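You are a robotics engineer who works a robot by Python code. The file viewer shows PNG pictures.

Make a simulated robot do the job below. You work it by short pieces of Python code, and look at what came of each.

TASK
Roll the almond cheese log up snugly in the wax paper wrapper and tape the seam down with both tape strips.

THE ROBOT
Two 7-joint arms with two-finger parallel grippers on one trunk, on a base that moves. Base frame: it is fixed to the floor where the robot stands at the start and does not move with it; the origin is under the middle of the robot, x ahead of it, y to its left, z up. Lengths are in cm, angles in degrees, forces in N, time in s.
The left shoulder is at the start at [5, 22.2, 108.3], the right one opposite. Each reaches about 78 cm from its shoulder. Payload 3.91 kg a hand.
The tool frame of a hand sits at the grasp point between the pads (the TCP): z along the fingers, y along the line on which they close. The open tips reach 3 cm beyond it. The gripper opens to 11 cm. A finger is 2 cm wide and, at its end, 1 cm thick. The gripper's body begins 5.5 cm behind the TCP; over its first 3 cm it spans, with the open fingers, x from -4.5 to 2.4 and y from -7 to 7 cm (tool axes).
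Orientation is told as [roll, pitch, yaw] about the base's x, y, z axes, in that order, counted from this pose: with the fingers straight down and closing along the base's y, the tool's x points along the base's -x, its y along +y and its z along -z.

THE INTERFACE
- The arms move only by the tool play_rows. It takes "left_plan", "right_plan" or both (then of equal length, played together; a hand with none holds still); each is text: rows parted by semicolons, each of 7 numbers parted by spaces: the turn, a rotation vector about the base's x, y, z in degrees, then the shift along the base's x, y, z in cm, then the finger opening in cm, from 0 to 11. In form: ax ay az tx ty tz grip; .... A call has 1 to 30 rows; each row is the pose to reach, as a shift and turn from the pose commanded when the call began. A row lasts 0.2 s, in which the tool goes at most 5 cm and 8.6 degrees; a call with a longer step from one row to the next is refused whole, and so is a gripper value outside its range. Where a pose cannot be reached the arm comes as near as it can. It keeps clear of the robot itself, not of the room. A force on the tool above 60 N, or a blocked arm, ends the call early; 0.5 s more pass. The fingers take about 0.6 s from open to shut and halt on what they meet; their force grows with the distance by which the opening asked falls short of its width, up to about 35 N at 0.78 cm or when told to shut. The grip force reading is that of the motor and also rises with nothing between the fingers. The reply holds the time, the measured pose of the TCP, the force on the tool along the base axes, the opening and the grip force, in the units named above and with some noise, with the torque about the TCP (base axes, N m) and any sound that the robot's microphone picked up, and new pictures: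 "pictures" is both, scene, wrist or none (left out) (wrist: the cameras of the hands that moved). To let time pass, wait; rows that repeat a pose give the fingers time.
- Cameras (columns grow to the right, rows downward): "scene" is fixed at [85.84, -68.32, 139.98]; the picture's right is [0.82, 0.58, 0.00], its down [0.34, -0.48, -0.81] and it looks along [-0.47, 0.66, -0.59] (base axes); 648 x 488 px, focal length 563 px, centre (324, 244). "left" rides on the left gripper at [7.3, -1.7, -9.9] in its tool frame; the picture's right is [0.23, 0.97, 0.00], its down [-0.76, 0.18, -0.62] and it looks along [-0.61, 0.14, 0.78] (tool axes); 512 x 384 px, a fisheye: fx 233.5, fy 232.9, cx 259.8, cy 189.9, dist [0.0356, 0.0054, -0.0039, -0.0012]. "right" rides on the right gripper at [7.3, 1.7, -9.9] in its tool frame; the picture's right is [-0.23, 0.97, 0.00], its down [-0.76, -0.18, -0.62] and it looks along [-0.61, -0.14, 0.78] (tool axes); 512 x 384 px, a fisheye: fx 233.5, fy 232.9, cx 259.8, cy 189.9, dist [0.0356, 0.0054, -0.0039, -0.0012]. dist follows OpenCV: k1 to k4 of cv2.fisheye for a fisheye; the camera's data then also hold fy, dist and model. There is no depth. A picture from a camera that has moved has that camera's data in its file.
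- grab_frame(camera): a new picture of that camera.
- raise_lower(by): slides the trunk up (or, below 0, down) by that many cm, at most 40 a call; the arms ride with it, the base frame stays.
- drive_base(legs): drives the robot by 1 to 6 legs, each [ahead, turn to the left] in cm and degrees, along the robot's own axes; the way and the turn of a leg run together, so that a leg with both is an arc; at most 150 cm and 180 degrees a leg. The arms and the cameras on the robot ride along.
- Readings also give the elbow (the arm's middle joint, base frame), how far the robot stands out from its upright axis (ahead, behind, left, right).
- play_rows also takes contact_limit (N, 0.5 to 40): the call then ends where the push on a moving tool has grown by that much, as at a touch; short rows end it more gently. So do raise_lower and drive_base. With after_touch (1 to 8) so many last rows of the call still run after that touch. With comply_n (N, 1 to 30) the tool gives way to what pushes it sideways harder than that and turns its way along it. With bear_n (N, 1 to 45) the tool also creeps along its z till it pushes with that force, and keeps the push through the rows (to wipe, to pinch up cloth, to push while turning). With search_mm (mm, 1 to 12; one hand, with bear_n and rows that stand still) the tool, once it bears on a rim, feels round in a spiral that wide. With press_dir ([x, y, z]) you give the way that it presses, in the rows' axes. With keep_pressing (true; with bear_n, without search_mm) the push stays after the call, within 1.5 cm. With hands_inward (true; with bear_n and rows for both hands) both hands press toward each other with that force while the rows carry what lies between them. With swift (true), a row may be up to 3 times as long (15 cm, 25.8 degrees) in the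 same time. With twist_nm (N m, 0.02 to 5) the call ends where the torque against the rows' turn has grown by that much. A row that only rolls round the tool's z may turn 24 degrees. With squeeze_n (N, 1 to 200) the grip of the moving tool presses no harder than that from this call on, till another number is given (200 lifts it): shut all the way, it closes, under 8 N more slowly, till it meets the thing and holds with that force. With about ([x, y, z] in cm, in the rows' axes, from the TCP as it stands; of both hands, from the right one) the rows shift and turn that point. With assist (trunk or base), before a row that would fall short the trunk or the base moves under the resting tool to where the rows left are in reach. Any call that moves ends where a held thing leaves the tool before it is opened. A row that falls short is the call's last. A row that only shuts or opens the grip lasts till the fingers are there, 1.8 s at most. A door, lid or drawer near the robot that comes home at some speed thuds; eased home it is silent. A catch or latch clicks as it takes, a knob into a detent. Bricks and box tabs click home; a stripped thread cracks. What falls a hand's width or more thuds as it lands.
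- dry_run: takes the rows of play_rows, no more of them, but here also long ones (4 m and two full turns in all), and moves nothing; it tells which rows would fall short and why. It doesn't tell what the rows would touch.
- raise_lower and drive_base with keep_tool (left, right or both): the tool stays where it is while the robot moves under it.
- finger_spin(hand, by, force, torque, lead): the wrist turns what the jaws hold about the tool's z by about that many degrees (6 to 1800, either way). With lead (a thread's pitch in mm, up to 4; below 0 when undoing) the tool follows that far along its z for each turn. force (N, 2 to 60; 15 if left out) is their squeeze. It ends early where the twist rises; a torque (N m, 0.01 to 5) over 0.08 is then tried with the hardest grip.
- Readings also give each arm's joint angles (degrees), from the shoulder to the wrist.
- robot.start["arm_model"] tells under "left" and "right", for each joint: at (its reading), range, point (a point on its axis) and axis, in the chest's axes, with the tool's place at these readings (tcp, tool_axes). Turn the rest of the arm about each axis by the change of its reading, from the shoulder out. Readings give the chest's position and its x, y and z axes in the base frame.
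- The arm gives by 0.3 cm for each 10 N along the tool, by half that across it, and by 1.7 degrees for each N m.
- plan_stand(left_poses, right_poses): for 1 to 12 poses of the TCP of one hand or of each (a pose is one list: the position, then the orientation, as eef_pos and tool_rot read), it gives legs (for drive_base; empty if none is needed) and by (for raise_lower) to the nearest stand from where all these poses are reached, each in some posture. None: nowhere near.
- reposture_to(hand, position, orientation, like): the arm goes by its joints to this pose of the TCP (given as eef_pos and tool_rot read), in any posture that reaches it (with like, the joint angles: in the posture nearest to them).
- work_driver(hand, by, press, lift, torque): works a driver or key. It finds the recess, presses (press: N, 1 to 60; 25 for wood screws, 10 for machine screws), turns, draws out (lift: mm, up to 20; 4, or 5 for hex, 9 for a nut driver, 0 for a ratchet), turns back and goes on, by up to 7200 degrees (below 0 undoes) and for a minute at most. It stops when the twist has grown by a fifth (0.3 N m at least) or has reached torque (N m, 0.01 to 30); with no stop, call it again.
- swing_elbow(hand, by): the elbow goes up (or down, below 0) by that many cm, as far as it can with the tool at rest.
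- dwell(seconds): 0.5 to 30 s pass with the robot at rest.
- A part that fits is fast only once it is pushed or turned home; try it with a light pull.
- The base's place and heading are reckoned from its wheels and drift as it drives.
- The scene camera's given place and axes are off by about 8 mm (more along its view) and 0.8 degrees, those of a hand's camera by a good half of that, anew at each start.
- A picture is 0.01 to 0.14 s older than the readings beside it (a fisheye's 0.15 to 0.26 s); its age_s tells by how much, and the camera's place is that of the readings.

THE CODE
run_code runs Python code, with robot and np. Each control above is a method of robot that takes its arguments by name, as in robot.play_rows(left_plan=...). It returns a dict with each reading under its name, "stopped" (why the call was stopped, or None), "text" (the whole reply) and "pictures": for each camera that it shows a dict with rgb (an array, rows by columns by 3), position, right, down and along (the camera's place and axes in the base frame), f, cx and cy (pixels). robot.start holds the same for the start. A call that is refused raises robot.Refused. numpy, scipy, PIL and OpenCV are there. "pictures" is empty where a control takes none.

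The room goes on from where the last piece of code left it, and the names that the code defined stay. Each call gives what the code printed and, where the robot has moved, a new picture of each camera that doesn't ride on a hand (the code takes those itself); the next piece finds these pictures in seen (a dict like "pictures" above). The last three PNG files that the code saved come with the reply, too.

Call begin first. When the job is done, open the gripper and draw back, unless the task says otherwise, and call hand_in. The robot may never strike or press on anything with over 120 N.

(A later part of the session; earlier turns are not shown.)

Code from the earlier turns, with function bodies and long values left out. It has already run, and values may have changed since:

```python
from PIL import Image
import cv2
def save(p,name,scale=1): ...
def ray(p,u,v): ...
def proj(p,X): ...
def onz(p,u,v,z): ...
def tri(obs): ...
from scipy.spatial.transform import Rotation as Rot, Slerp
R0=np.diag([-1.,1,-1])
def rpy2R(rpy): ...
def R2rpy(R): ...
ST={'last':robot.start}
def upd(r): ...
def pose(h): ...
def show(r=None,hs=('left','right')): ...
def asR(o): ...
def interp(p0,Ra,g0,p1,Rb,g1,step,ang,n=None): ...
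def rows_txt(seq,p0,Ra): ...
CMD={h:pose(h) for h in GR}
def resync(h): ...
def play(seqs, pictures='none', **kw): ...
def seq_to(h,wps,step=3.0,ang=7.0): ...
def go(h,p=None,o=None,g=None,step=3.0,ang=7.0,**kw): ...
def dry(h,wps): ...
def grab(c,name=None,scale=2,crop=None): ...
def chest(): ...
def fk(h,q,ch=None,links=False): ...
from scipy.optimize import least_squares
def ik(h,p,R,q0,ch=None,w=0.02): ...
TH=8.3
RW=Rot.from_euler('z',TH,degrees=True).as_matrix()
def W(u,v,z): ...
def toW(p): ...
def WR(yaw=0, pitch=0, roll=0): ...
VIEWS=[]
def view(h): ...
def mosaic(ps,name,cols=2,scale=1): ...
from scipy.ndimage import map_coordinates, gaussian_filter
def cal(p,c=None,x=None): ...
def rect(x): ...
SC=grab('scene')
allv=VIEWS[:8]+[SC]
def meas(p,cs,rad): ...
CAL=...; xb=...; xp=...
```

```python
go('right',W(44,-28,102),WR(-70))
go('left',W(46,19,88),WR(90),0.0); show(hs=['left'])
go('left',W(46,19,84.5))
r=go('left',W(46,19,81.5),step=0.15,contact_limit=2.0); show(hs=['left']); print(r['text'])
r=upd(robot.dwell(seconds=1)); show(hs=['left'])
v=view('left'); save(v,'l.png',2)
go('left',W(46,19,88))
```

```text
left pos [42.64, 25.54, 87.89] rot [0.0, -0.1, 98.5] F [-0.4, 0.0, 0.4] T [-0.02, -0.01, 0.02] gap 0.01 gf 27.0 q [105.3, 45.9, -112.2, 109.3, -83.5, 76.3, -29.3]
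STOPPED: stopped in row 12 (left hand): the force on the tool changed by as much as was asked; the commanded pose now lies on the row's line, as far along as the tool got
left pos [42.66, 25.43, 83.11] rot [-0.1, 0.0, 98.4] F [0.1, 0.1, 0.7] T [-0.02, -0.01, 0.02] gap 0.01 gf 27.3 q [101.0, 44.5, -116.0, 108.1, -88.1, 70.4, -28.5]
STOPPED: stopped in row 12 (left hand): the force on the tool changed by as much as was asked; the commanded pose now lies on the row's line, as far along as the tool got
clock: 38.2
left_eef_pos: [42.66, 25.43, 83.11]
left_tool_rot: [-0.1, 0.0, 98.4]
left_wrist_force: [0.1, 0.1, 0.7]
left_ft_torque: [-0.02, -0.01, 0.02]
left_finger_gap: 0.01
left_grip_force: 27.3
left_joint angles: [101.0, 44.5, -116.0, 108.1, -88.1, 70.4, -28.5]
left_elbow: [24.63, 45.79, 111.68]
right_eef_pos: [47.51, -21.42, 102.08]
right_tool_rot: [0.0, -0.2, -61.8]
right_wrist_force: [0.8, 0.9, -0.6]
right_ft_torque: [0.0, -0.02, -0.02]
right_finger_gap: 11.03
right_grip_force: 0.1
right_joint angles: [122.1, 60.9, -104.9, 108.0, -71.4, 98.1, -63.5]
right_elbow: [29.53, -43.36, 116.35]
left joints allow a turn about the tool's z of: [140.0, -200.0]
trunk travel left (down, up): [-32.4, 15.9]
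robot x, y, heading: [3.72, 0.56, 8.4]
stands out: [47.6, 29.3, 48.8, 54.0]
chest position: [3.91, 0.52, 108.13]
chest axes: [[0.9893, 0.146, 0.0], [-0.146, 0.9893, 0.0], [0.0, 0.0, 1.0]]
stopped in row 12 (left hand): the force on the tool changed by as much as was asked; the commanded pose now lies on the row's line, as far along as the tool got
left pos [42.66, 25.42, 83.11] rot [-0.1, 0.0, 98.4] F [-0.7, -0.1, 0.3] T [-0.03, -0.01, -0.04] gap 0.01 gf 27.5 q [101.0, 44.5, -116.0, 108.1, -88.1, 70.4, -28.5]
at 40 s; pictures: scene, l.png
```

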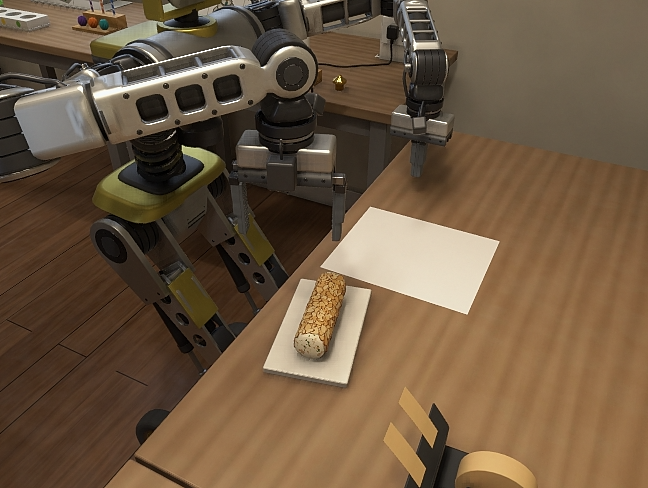

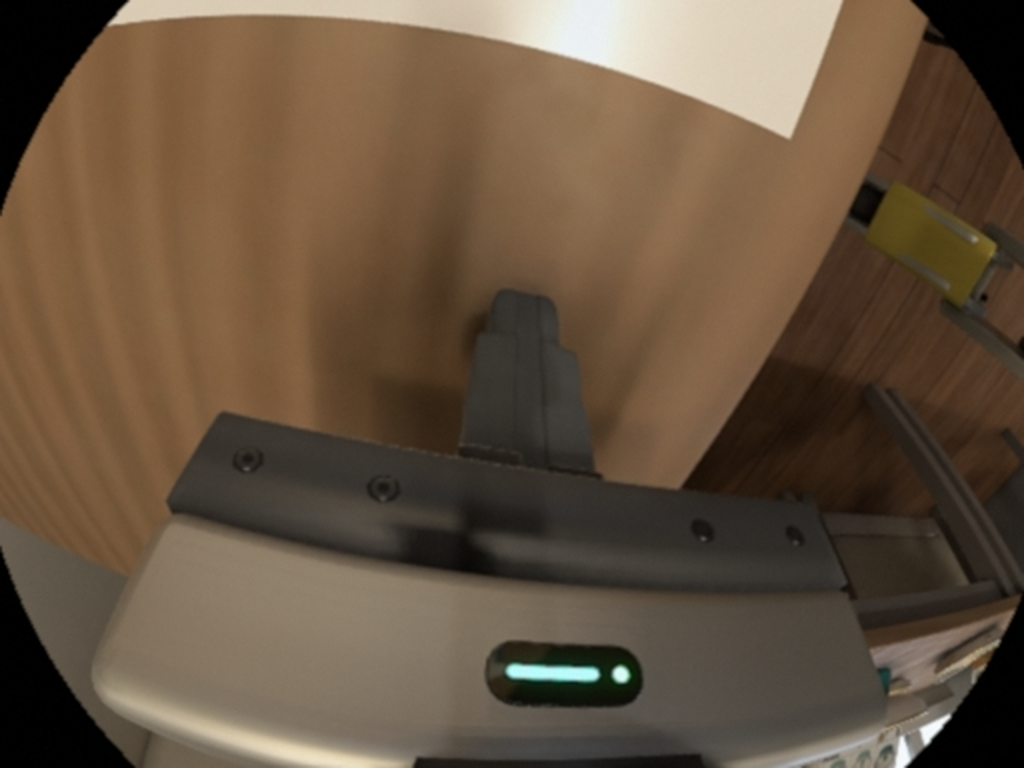

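```python
go('left',W(44,24,100))
go('right',W(60,-17,92),WR(-90),0.0)
go('right',W(60,-17,84.3))
r=go('right',W(60,-17,82),step=0.12,contact_limit=2.0); show(hs=['right'])
go('right',W(60,-17,95),None,11)
go('right',[50,-19,94],rpy2R([0,0,21.7-90]))
v1=view('right')
go('right',[50.5,-20,92],rpy2R([0,0,-10]))
v2=view('right')
def cyl(c,ang,L,r,n=24):
    a=np.array([-np.sin(np.radians(ang)),np.cos(np.radians(ang)),0]); b=np.array([a[1],-a[0],0]); t=np.linspace(0,2*np.pi,n+1)
    return [np.array(c)+a*s*L/2+r*(np.cos(t)[:,None]*b+np.sin(t)[:,None]*np.array([0,0,1])) for s in(-1,1)]
def overlay(p,lines,scale=2,crop=None,col=(0,255,0)):
    q=cal(p); im=cv2.resize(p['rgb'],None,fx=scale,fy=scale,interpolation=cv2.INTER_CUBIC).copy()
    for l in lines:
        l=np.array(l,float)
        if len(l)==1:
            u=(proj(q,l)[0]+.5)*scale-.5; cv2.circle(im,tuple(int(round(a)) for a in u),3,(255,0,0),1); continue
        l=np.concatenate([np.linspace(l[i],l[i+1],6) for i in range(len(l)-1)])
        u=(proj(q,l)+.5)*scale-.5; cv2.polylines(im,[np.round(u*16).astype(np.int32)],False,col,1,cv2.LINE_AA,4)
    if crop: im=im[int(crop[1]*scale):int(crop[3]*scale),int(crop[0]*scale):int(crop[2]*scale)]
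    return im
LC=[49.9,-18.07,81.1+2.35]
cy=cyl(LC,21.7,15,2.35)
mosaic([overlay(v1,cy),overlay(v2,cy)],'a.png',1)
Image.fromarray(overlay(SC,cy,6,(250,255,390,395))).save('b.png')
```

```text
STOPPED: stopped in row 14 (right hand): the force on the tool changed by as much as was asked; the commanded pose now lies on the row's line, as far along as the tool got
right pos [61.76, -8.12, 83.02] rot [-0.2, -0.2, -81.6] F [-0.4, 0.5, 0.8] T [0.01, 0.0, 0.0] gap 0.01 gf 27.4 q [93.5, 24.3, -110.0, 64.5, -78.8, 75.1, -51.9]
STOPPED: stopped in row 14 (right hand): the force on the tool changed by as much as was asked; the commanded pose now lies on the row's line, as far along as the tool got
at 55 s; pictures: scene, a.png, b.png
```

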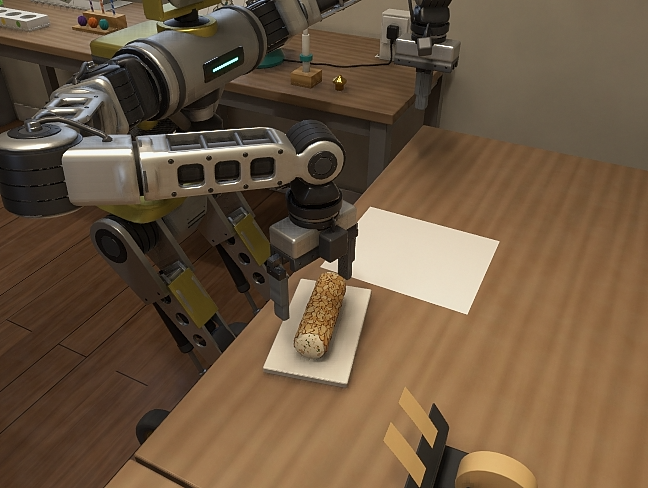

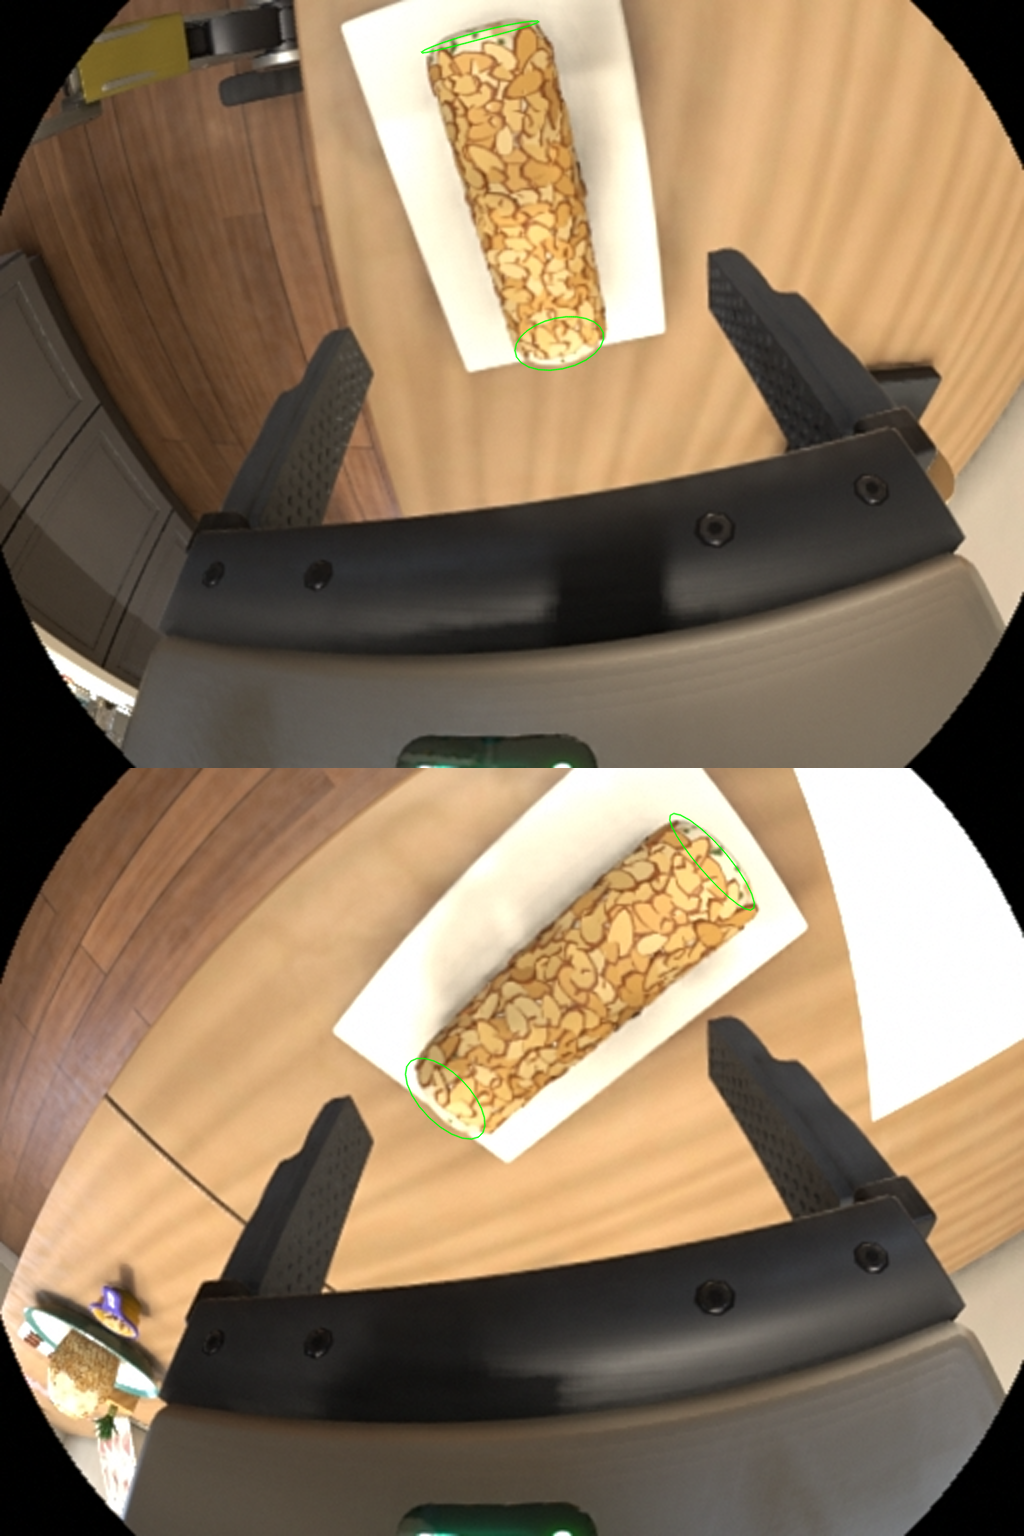

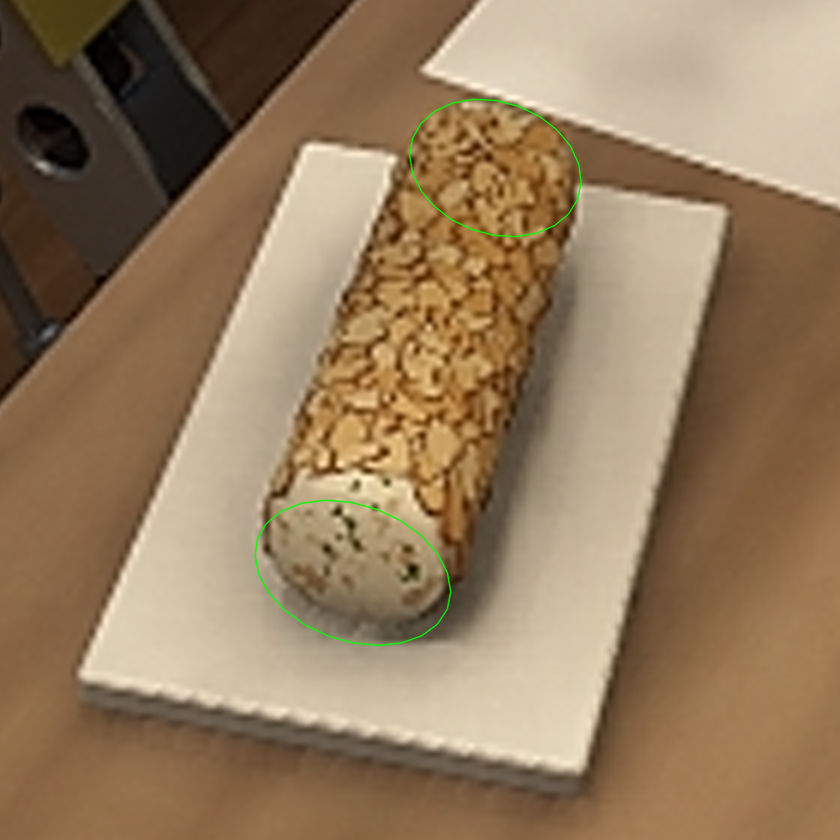

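```python
q=cal(SC)
for uv in [(847/2,252/2),(270/2,915/2),(560/2,578/2)]: print('table edge',toW(onz(q,*uv,80)))
go('right',W(46,-28,98),WR(-45))
go('left',W(48,0,90),WR(0),9.0); show(hs=['left'])
go('left',W(48,0,84.0))
r=go('left',W(48,0,82.5),step=0.1,contact_limit=2.0); show(hs=['left'])
upd(robot.dwell(seconds=1)); show(hs=['left'])
v=view('left'); save(v,'l.png',2)
```

```text
table edge [36.61 53.54 80.  ]
table edge [ 36.39 -54.73  80.  ]
table edge [ 36.22 -19.52  80.  ]
left pos [47.37, 6.95, 89.95] rot [-0.2, 0.0, 8.3] F [-0.3, -0.3, -0.5] T [0.0, -0.03, -0.03] gap 8.99 gf 0.1 q [100.2, 12.5, -101.4, 88.2, -79.6, 81.1, -106.4]
STOPPED: stopped in row 10 (left hand): the force on the tool changed by as much as was asked; the commanded pose now lies on the row's line, as far along as the tool got
left pos [47.33, 7.03, 83.07] rot [-0.2, 0.0, 8.4] F [-0.8, 0.9, 0.8] T [-0.02, -0.01, 0.04] gap 8.99 gf 0.1 q [93.4, 11.5, -105.7, 87.0, -85.8, 75.0, -105.5]
STOPPED: stopped in row 10 (left hand): the force on the tool changed by as much as was asked; the commanded pose now lies on the row's line, as far along as the tool got
left pos [47.34, 7.04, 83.08] rot [-0.2, 0.0, 8.4] F [1.0, -0.3, 0.1] T [-0.02, 0.01, 0.02] gap 8.99 gf 0.0 q [93.4, 11.6, -105.7, 87.0, -85.8, 75.0, -105.5]
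at 64 s; pictures: scene, l.png
```

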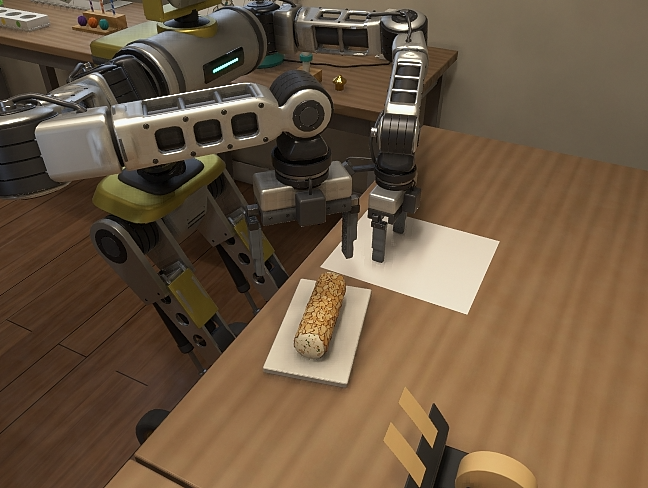

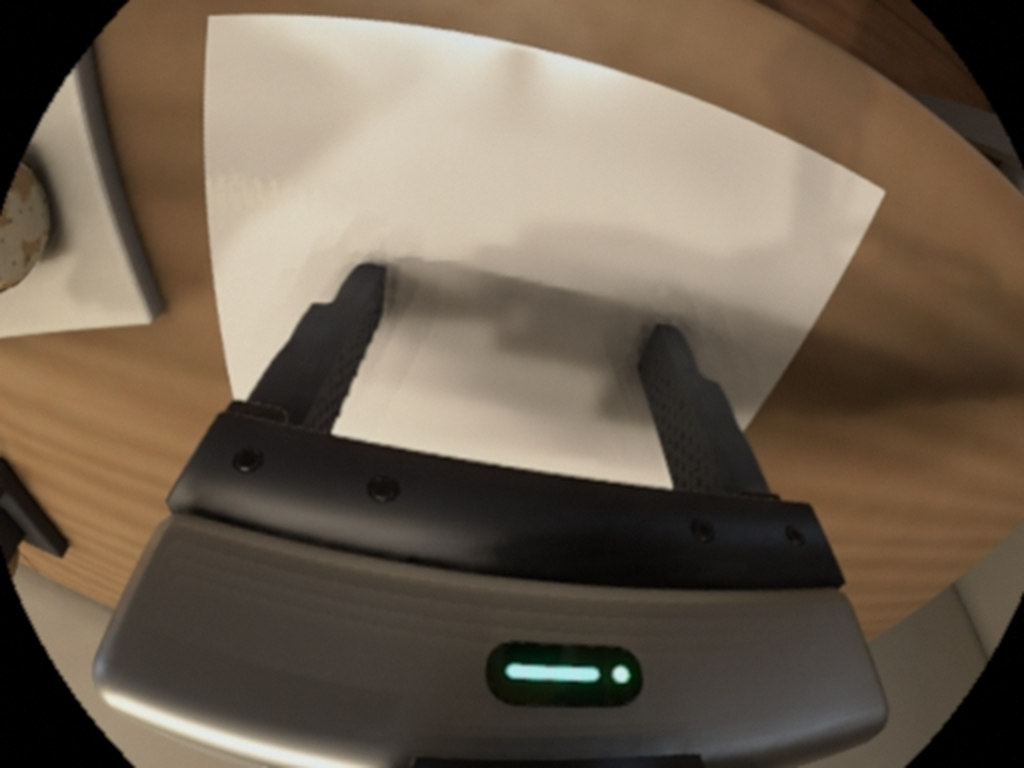

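```python
p=toW(CMD['left'][0]); print(p)
r=go('left',W(p[0]-2,p[1],p[2]),step=0.3,bear_n=2.0); show(hs=['left'])
v=view('left'); save(v,'l.png',2)
```

```text
[47.85  0.12 83.07]
left pos [45.42, 6.61, 82.96] rot [0.0, -0.1, 8.3] F [0.8, -0.4, 3.1] T [0.08, 0.01, -0.01] gap 8.99 gf 0.0 q [93.8, 12.4, -106.0, 91.9, -86.8, 74.7, -101.5]
at 66 s; pictures: scene, l.png
```

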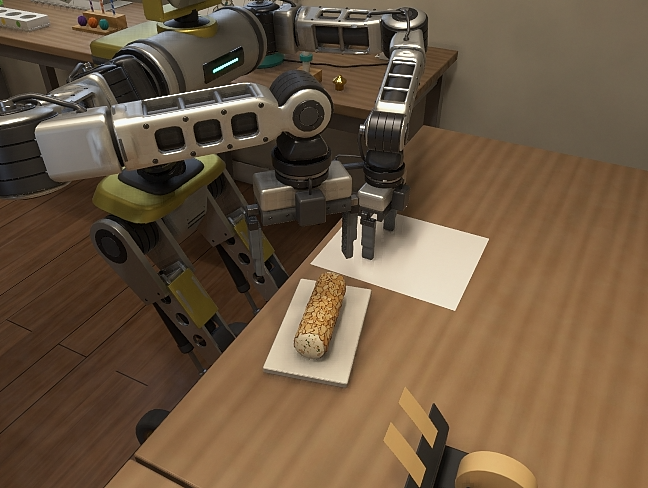

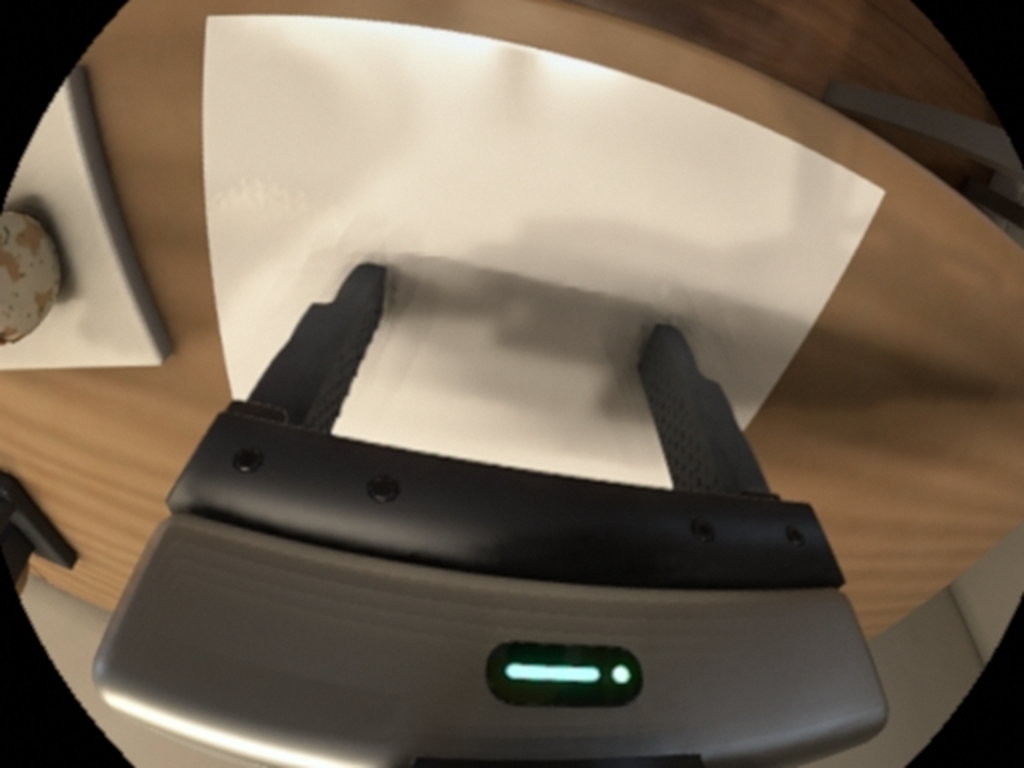

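```python
p=toW(CMD['left'][0]); print(p)
r=go('left',W(41.4,p[1],p[2]),step=0.3,bear_n=2.0); show(hs=['left'])
v=view('left'); save(v,'l.png',2)
go('left',W(41.4,p[1],90)); go('left',W(44,20,98),WR(60))
s=grab('scene','s.png',4,(270,180,510,330))
```

```text
[45.9  -0.02 82.96]
left pos [40.91, 5.86, 82.95] rot [0.0, -0.1, 8.3] F [0.6, 0.7, 3.0] T [0.03, -0.02, -0.05] gap 8.99 gf 0.0 q [94.6, 13.8, -106.4, 102.3, -88.9, 74.1, -92.4]
at 73 s; pictures: scene, l.png, s.png
```

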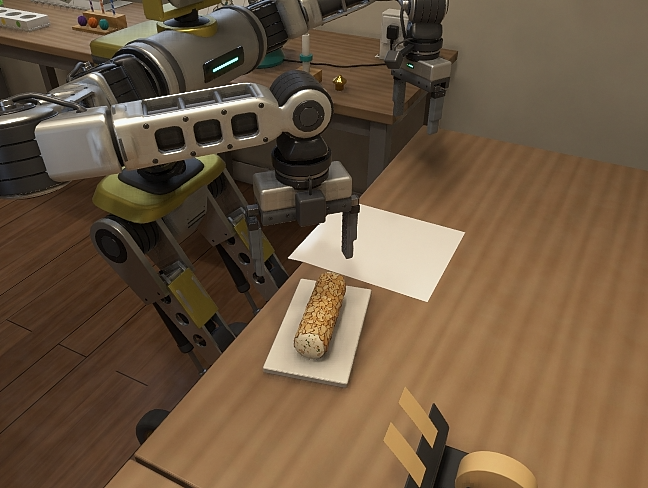

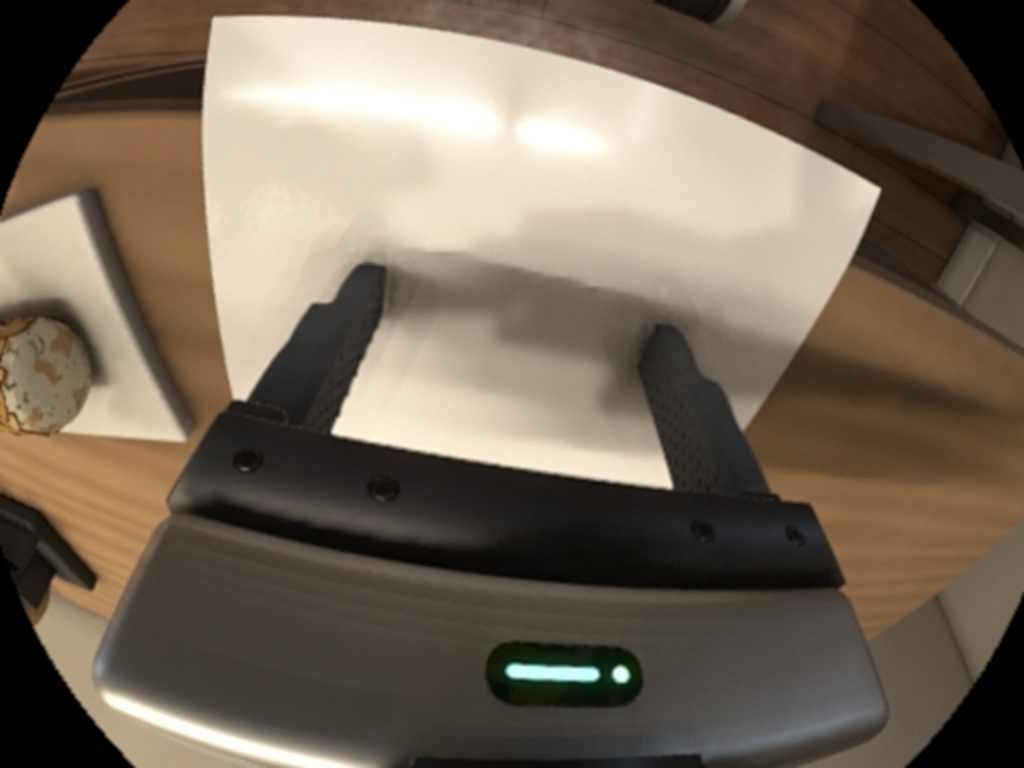

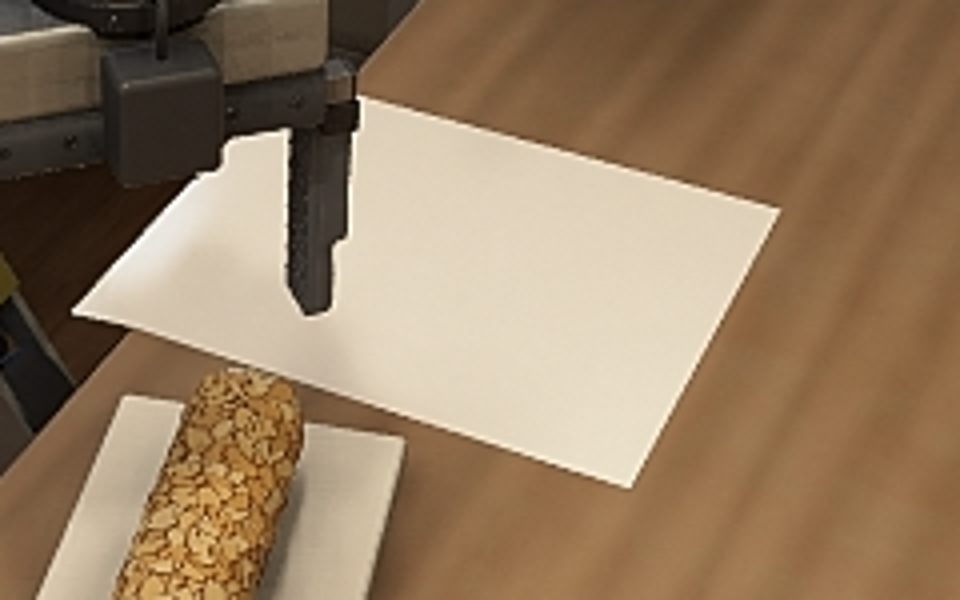

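```python
oL=rpy2R([0,0,21.9-90])
go('right',[49.9,-17.9,93],oL,8.0)
go('right',[49.9,-17.9,85.0],step=1.0,contact_limit=5); show(hs=['right'])
v=view('right'); save(v,'r.png',2)
```

```text
right pos [49.83, -17.88, 84.98] rot [0.1, -0.2, -68.2] F [1.2, 0.3, -0.9] T [-0.05, 0.01, -0.03] gap 7.96 gf 0.1 q [101.6, 54.5, -112.6, 107.2, -87.5, 75.5, -52.4]
at 79 s; pictures: scene, r.png
```

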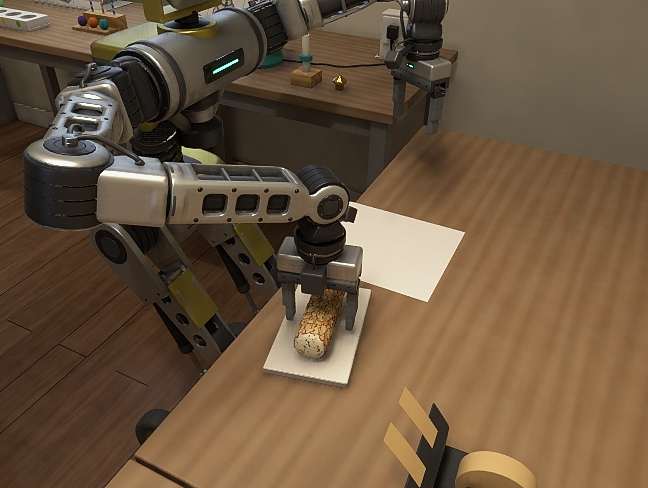

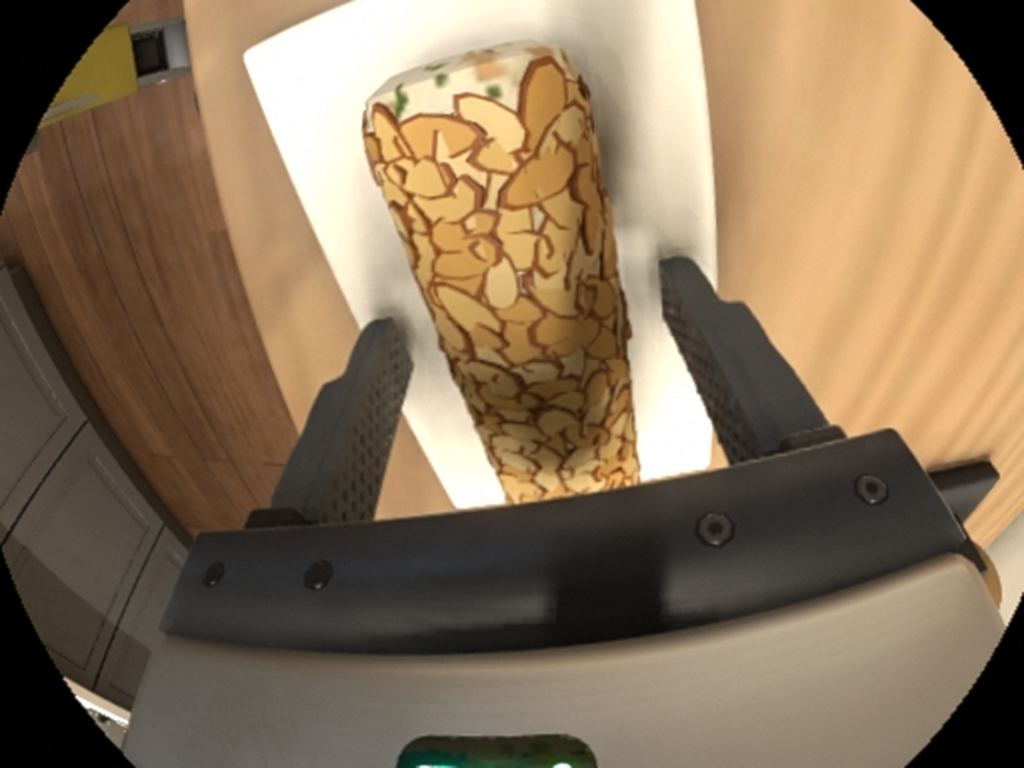

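```python
def hold(h,g,n=3,**kw):
    p,R=CMD[h]; return play({h:[(p,R,g)]*n},**kw)
r=hold('right',0,4,squeeze_n=6); show(hs=['right'])
upd(robot.dwell(seconds=1)); show(hs=['right'])
go('right',[49.9,-17.9,87.5],step=0.6)
upd(robot.dwell(seconds=1.5)); show(hs=['right'])
v=view('right'); save(v,'r.png',2)
s=grab('scene','s.png',4,(230,200,470,400))
```

```text
right pos [49.82, -17.87, 85.01] rot [0.0, -0.2, -68.0] F [-0.7, -0.9, -0.1] T [0.01, 0.01, 0.02] gap 5.0 gf 4.3 q [101.7, 54.5, -112.6, 107.2, -87.5, 75.5, -52.4]
right pos [49.82, -17.87, 85.01] rot [0.0, -0.2, -68.0] F [-1.0, -0.2, 0.0] T [-0.02, 0.01, -0.01] gap 5.0 gf 4.4 q [101.7, 54.5, -112.6, 107.2, -87.5, 75.5, -52.4]
right pos [49.75, -17.89, 87.39] rot [0.0, -0.2, -68.0] F [0.3, 0.6, -2.1] T [-0.01, -0.01, -0.03] gap 5.0 gf 4.2 q [104.0, 55.2, -110.9, 107.7, -85.3, 78.7, -52.8]
at 86 s; pictures: scene, r.png, s.png
```

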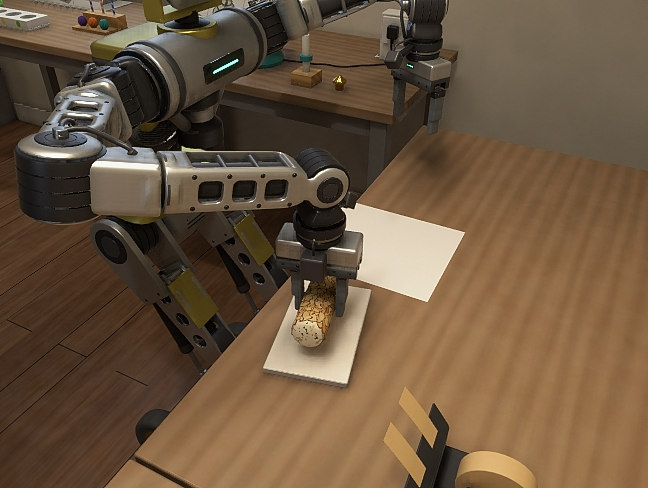

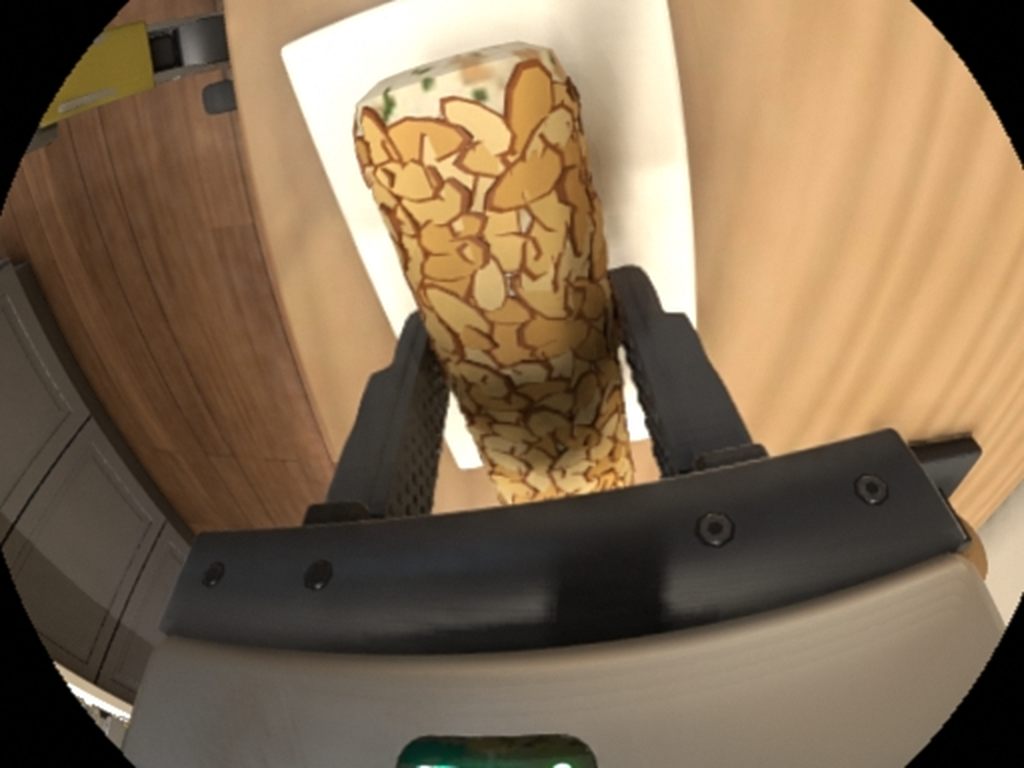

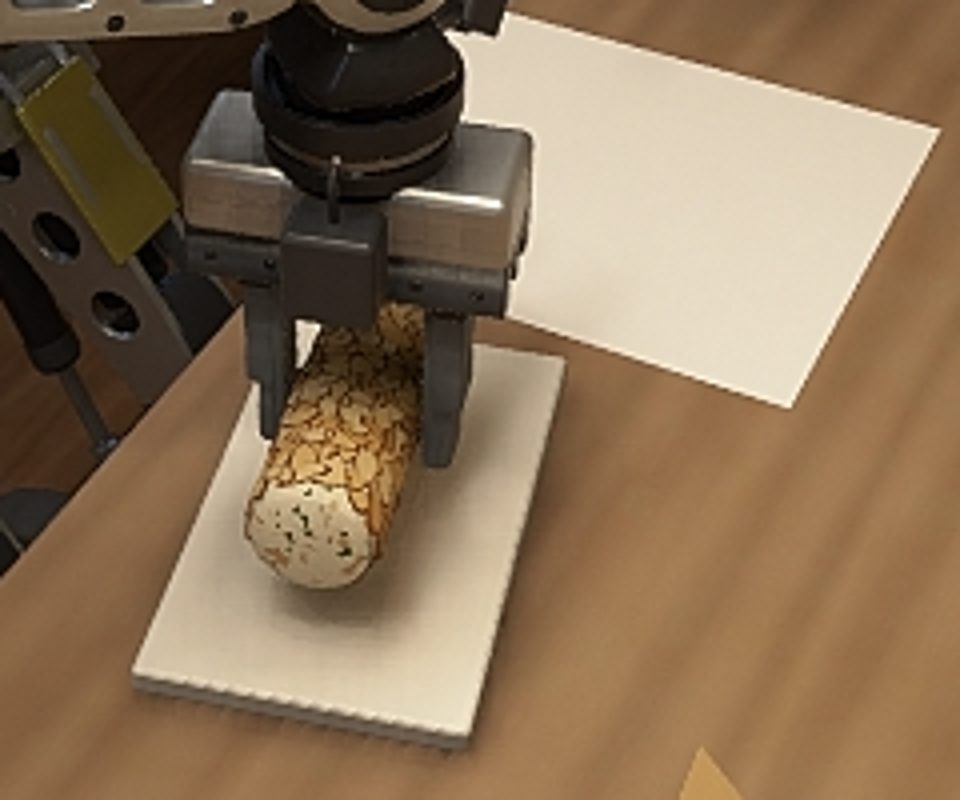

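```python
s['hand']='scene'
go('left',W(48,8,102),WR(60,0,-10))
vl=view('left')
x0=np.r_[W(46.1,-0.3,0)[:2],8.1,26.4,22.32,80.08]
def fitpaper(ps,x0,skip=()):
    x=x0.copy()
    for rad in [10,5,4]:
        M=[[m for m in meas(p,rect(x),rad) if m[0] not in skip] for p in ps]
        def res(y):
            cs=rect(np.r_[y,x[3:]]); r=[]
            for p,m in zip(ps,M):
                if not m: continue
                X=np.array([cs[e]*(1-t)+cs[(e+1)%4]*t for e,t,_,_ in m])
                r.append(((proj(cal(p),X)-np.array([a[2] for a in m]))*np.array([a[3] for a in m])).sum(1))
            return np.concatenate(r)
        f=least_squares(res,x[:3],loss='soft_l1',f_scale=.5); x[:3]=f.x
    print(len(f.fun),np.median(abs(f.fun)),x,toW(rect(x))); return x
xp2=fitpaper([s,vl],x0,skip=(3,))
p,R=pose('right'); c=p+R[:,2]*1.4
cy=cyl(c,22,14.0,2.5)
mosaic([overlay(v,cy),overlay(vl,cy+[np.r_[rect(xp2),rect(xp2)[:1]]])],'a.png',1)
Image.fromarray(overlay(s,cy,6,(250,255,390,395))).save('b.png')
```

```text
63 0.49140220695361136 [45.53  6.27  8.07 26.4  22.32 80.08] [[ 32.72 -11.47  80.08]
 [ 59.11 -11.58  80.08]
 [ 59.21  10.74  80.08]
 [ 32.81  10.85  80.08]]
at 88 s; pictures: scene, a.png, b.png
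```

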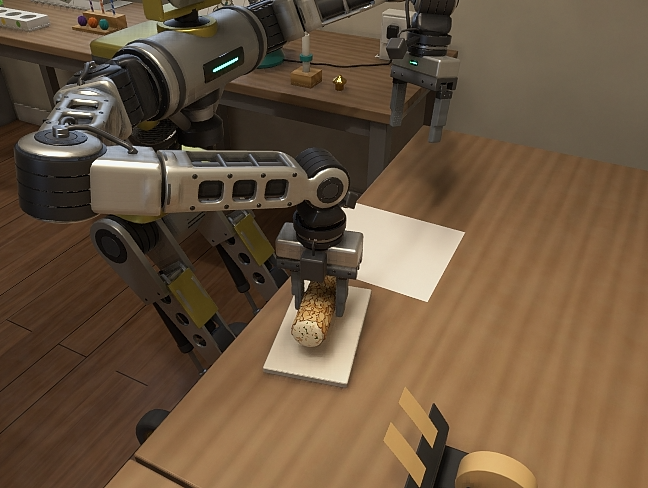

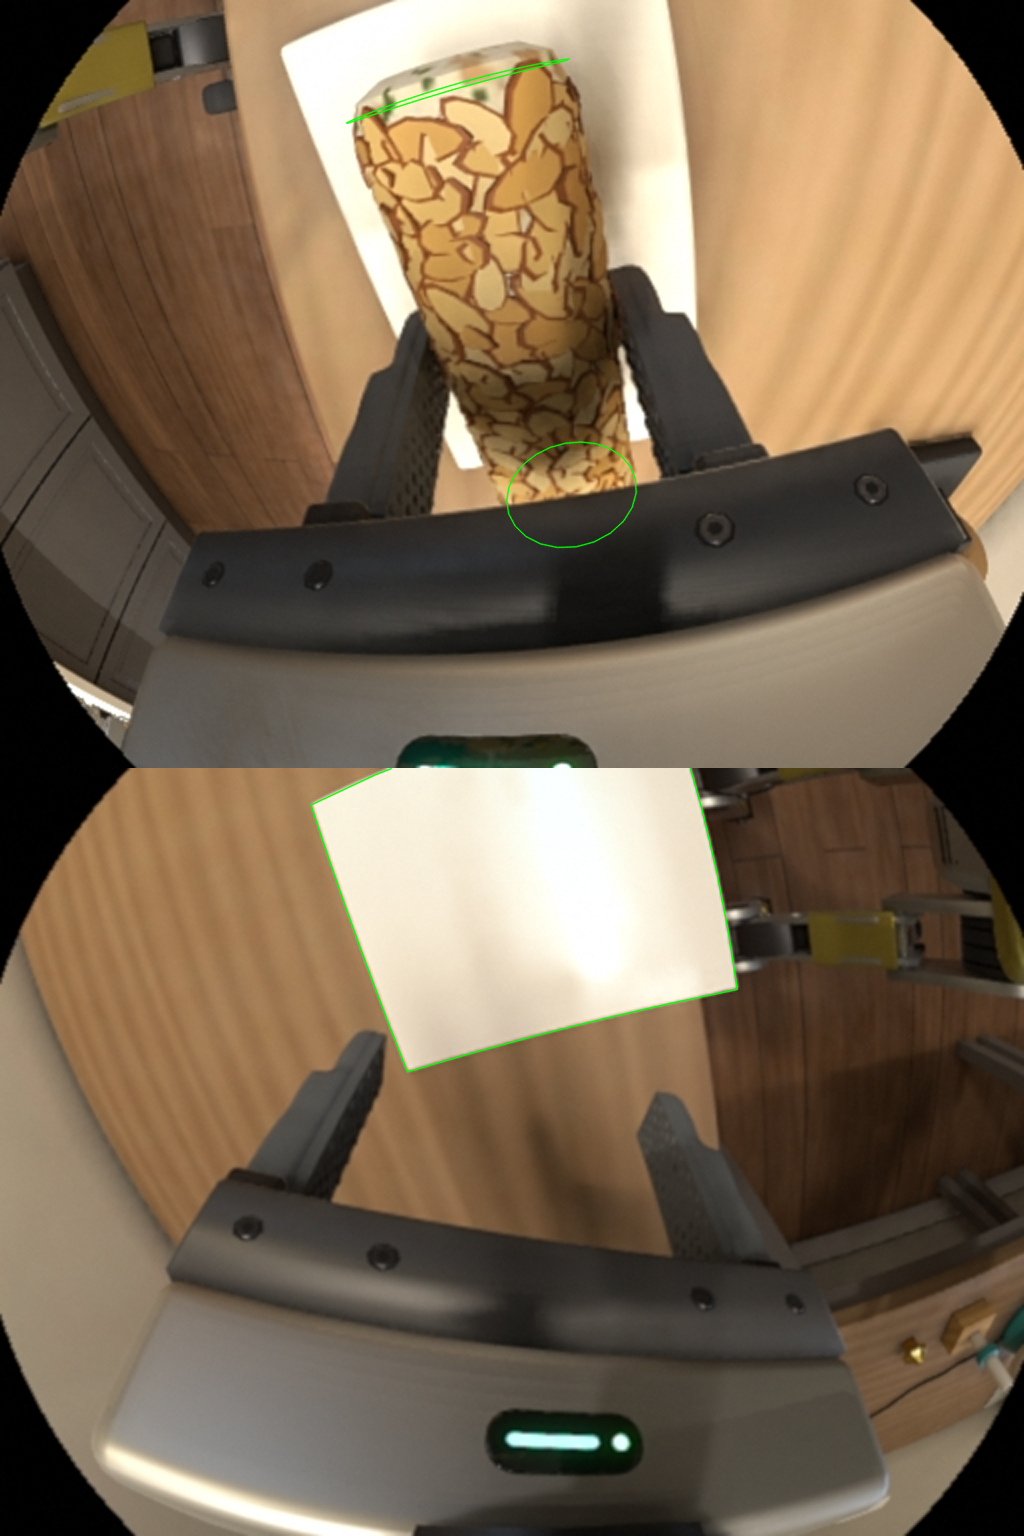

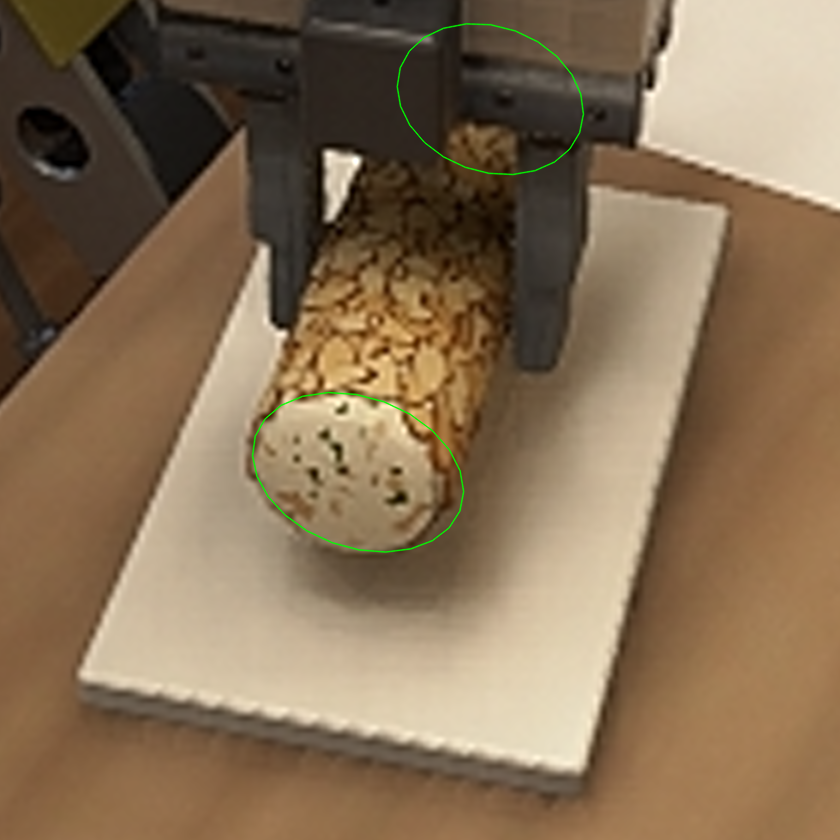

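```python
go('left',W(42,28,100),WR(60))
go('right',[49.9,-17.9,89],step=1)
go('right',W(46.0,-0.35,88),WR(-90.2),step=1.5,ang=3)
go('right',W(46.0,-0.35,84.7),step=0.6)
upd(robot.dwell(seconds=1)); show(hs=['right'])
r=go('right',W(46.0,-0.35,83.5),step=0.08,contact_limit=2.0); show(hs=['right'])
upd(robot.dwell(seconds=1)); show(hs=['right'])
v=view('right'); save(v,'r.png',2)
```

```text
right pos [45.39, 6.21, 84.61] rot [0.0, 0.0, -82.2] F [-0.2, -0.8, -2.5] T [-0.03, -0.04, -0.02] gap 5.0 gf 4.2 q [97.7, 13.2, -107.1, 93.3, -83.2, 74.4, -11.4]
STOPPED: stopped in row 14 (right hand): the force on the tool changed by as much as was asked; the commanded pose now lies on the row's line, as far along as the tool got
right pos [45.49, 6.29, 83.71] rot [0.0, 0.0, -82.2] F [0.2, 0.1, -2.9] T [-0.02, -0.02, 0.03] gap 5.0 gf 4.5 q [96.7, 13.0, -107.7, 92.8, -84.0, 73.7, -11.5]
STOPPED: stopped in row 14 (right hand): the force on the tool changed by as much as was asked; the commanded pose now lies on the row's line, as far along as the tool got
right pos [45.49, 6.3, 83.72] rot [0.0, 0.0, -82.2] F [0.7, 0.0, -2.4] T [-0.06, 0.0, 0.02] gap 5.0 gf 4.1 q [96.8, 13.0, -107.7, 92.9, -84.0, 73.7, -11.5]
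at 102 s; pictures: scene, r.png
```

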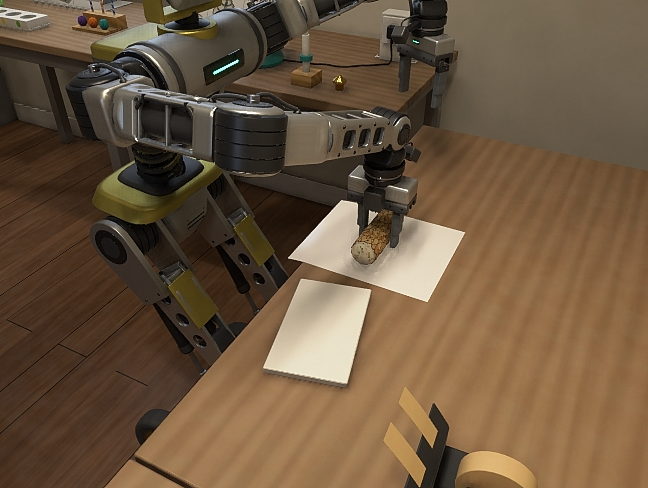

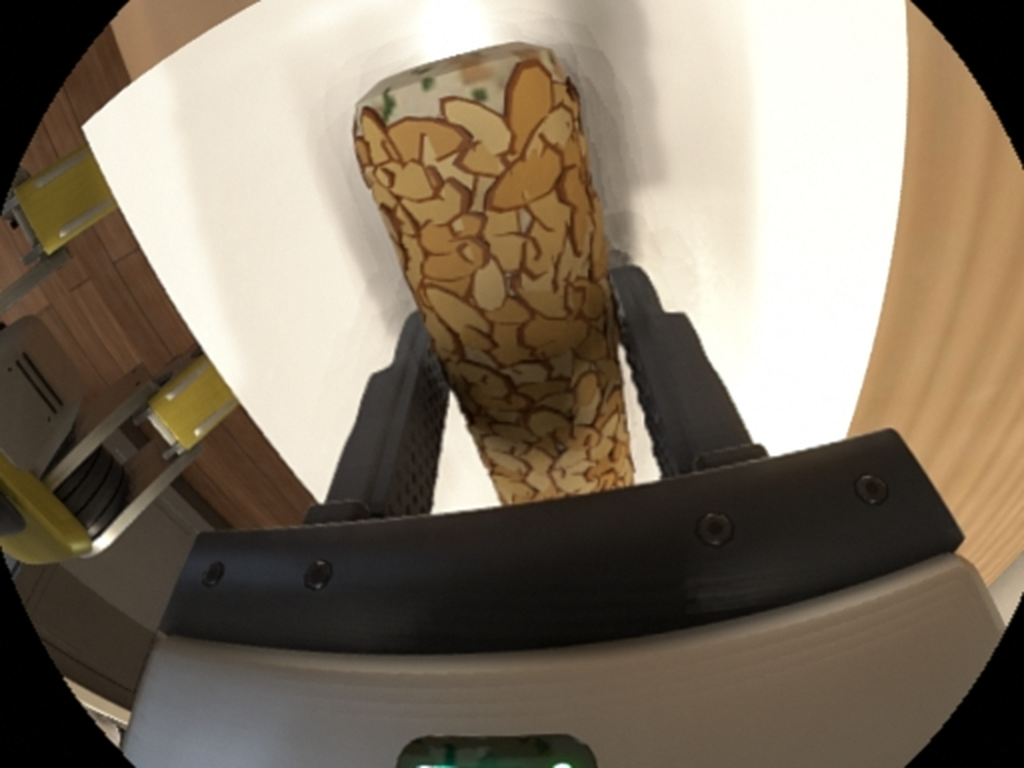

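```python
for i in range(4):
    p,R=CMD['right']; go('right',p-[0,0,0.06]); upd(robot.dwell(seconds=1)); show(hs=['right'])
    if ST['last']['right_wrist_force'][2]>-0.7: break
```

```text
right pos [45.49, 6.3, 83.69] rot [0.0, 0.0, -82.2] F [0.2, -0.7, -0.6] T [0.01, 0.02, 0.02] gap 5.0 gf 3.8 q [96.7, 13.0, -107.7, 92.8, -84.0, 73.6, -11.5]
at 103 s; pictures: scene
```

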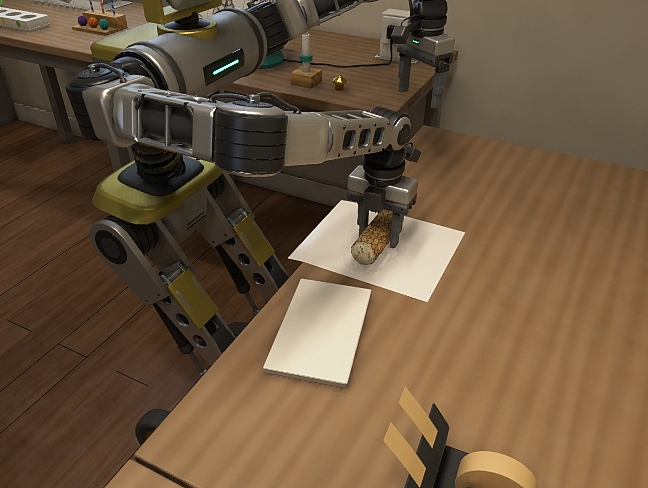

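```python
p,R=CMD['right']
play({'right':[(p,R,g) for g in (5.4,5.8,6.2,6.6,7.0)]}); show(hs=['right'])
a=view('right'); upd(robot.dwell(seconds=3)); b=view('right')
mosaic([a,b],'a.png',2,1.4)
```

```text
right pos [45.49, 6.31, 83.69] rot [0.0, 0.0, -82.2] F [0.9, -0.6, -0.8] T [-0.01, -0.02, -0.03] gap 7.0 gf 0.1 q [96.7, 13.0, -107.7, 92.8, -84.0, 73.6, -11.5]
at 108 s; pictures: scene, a.png
```

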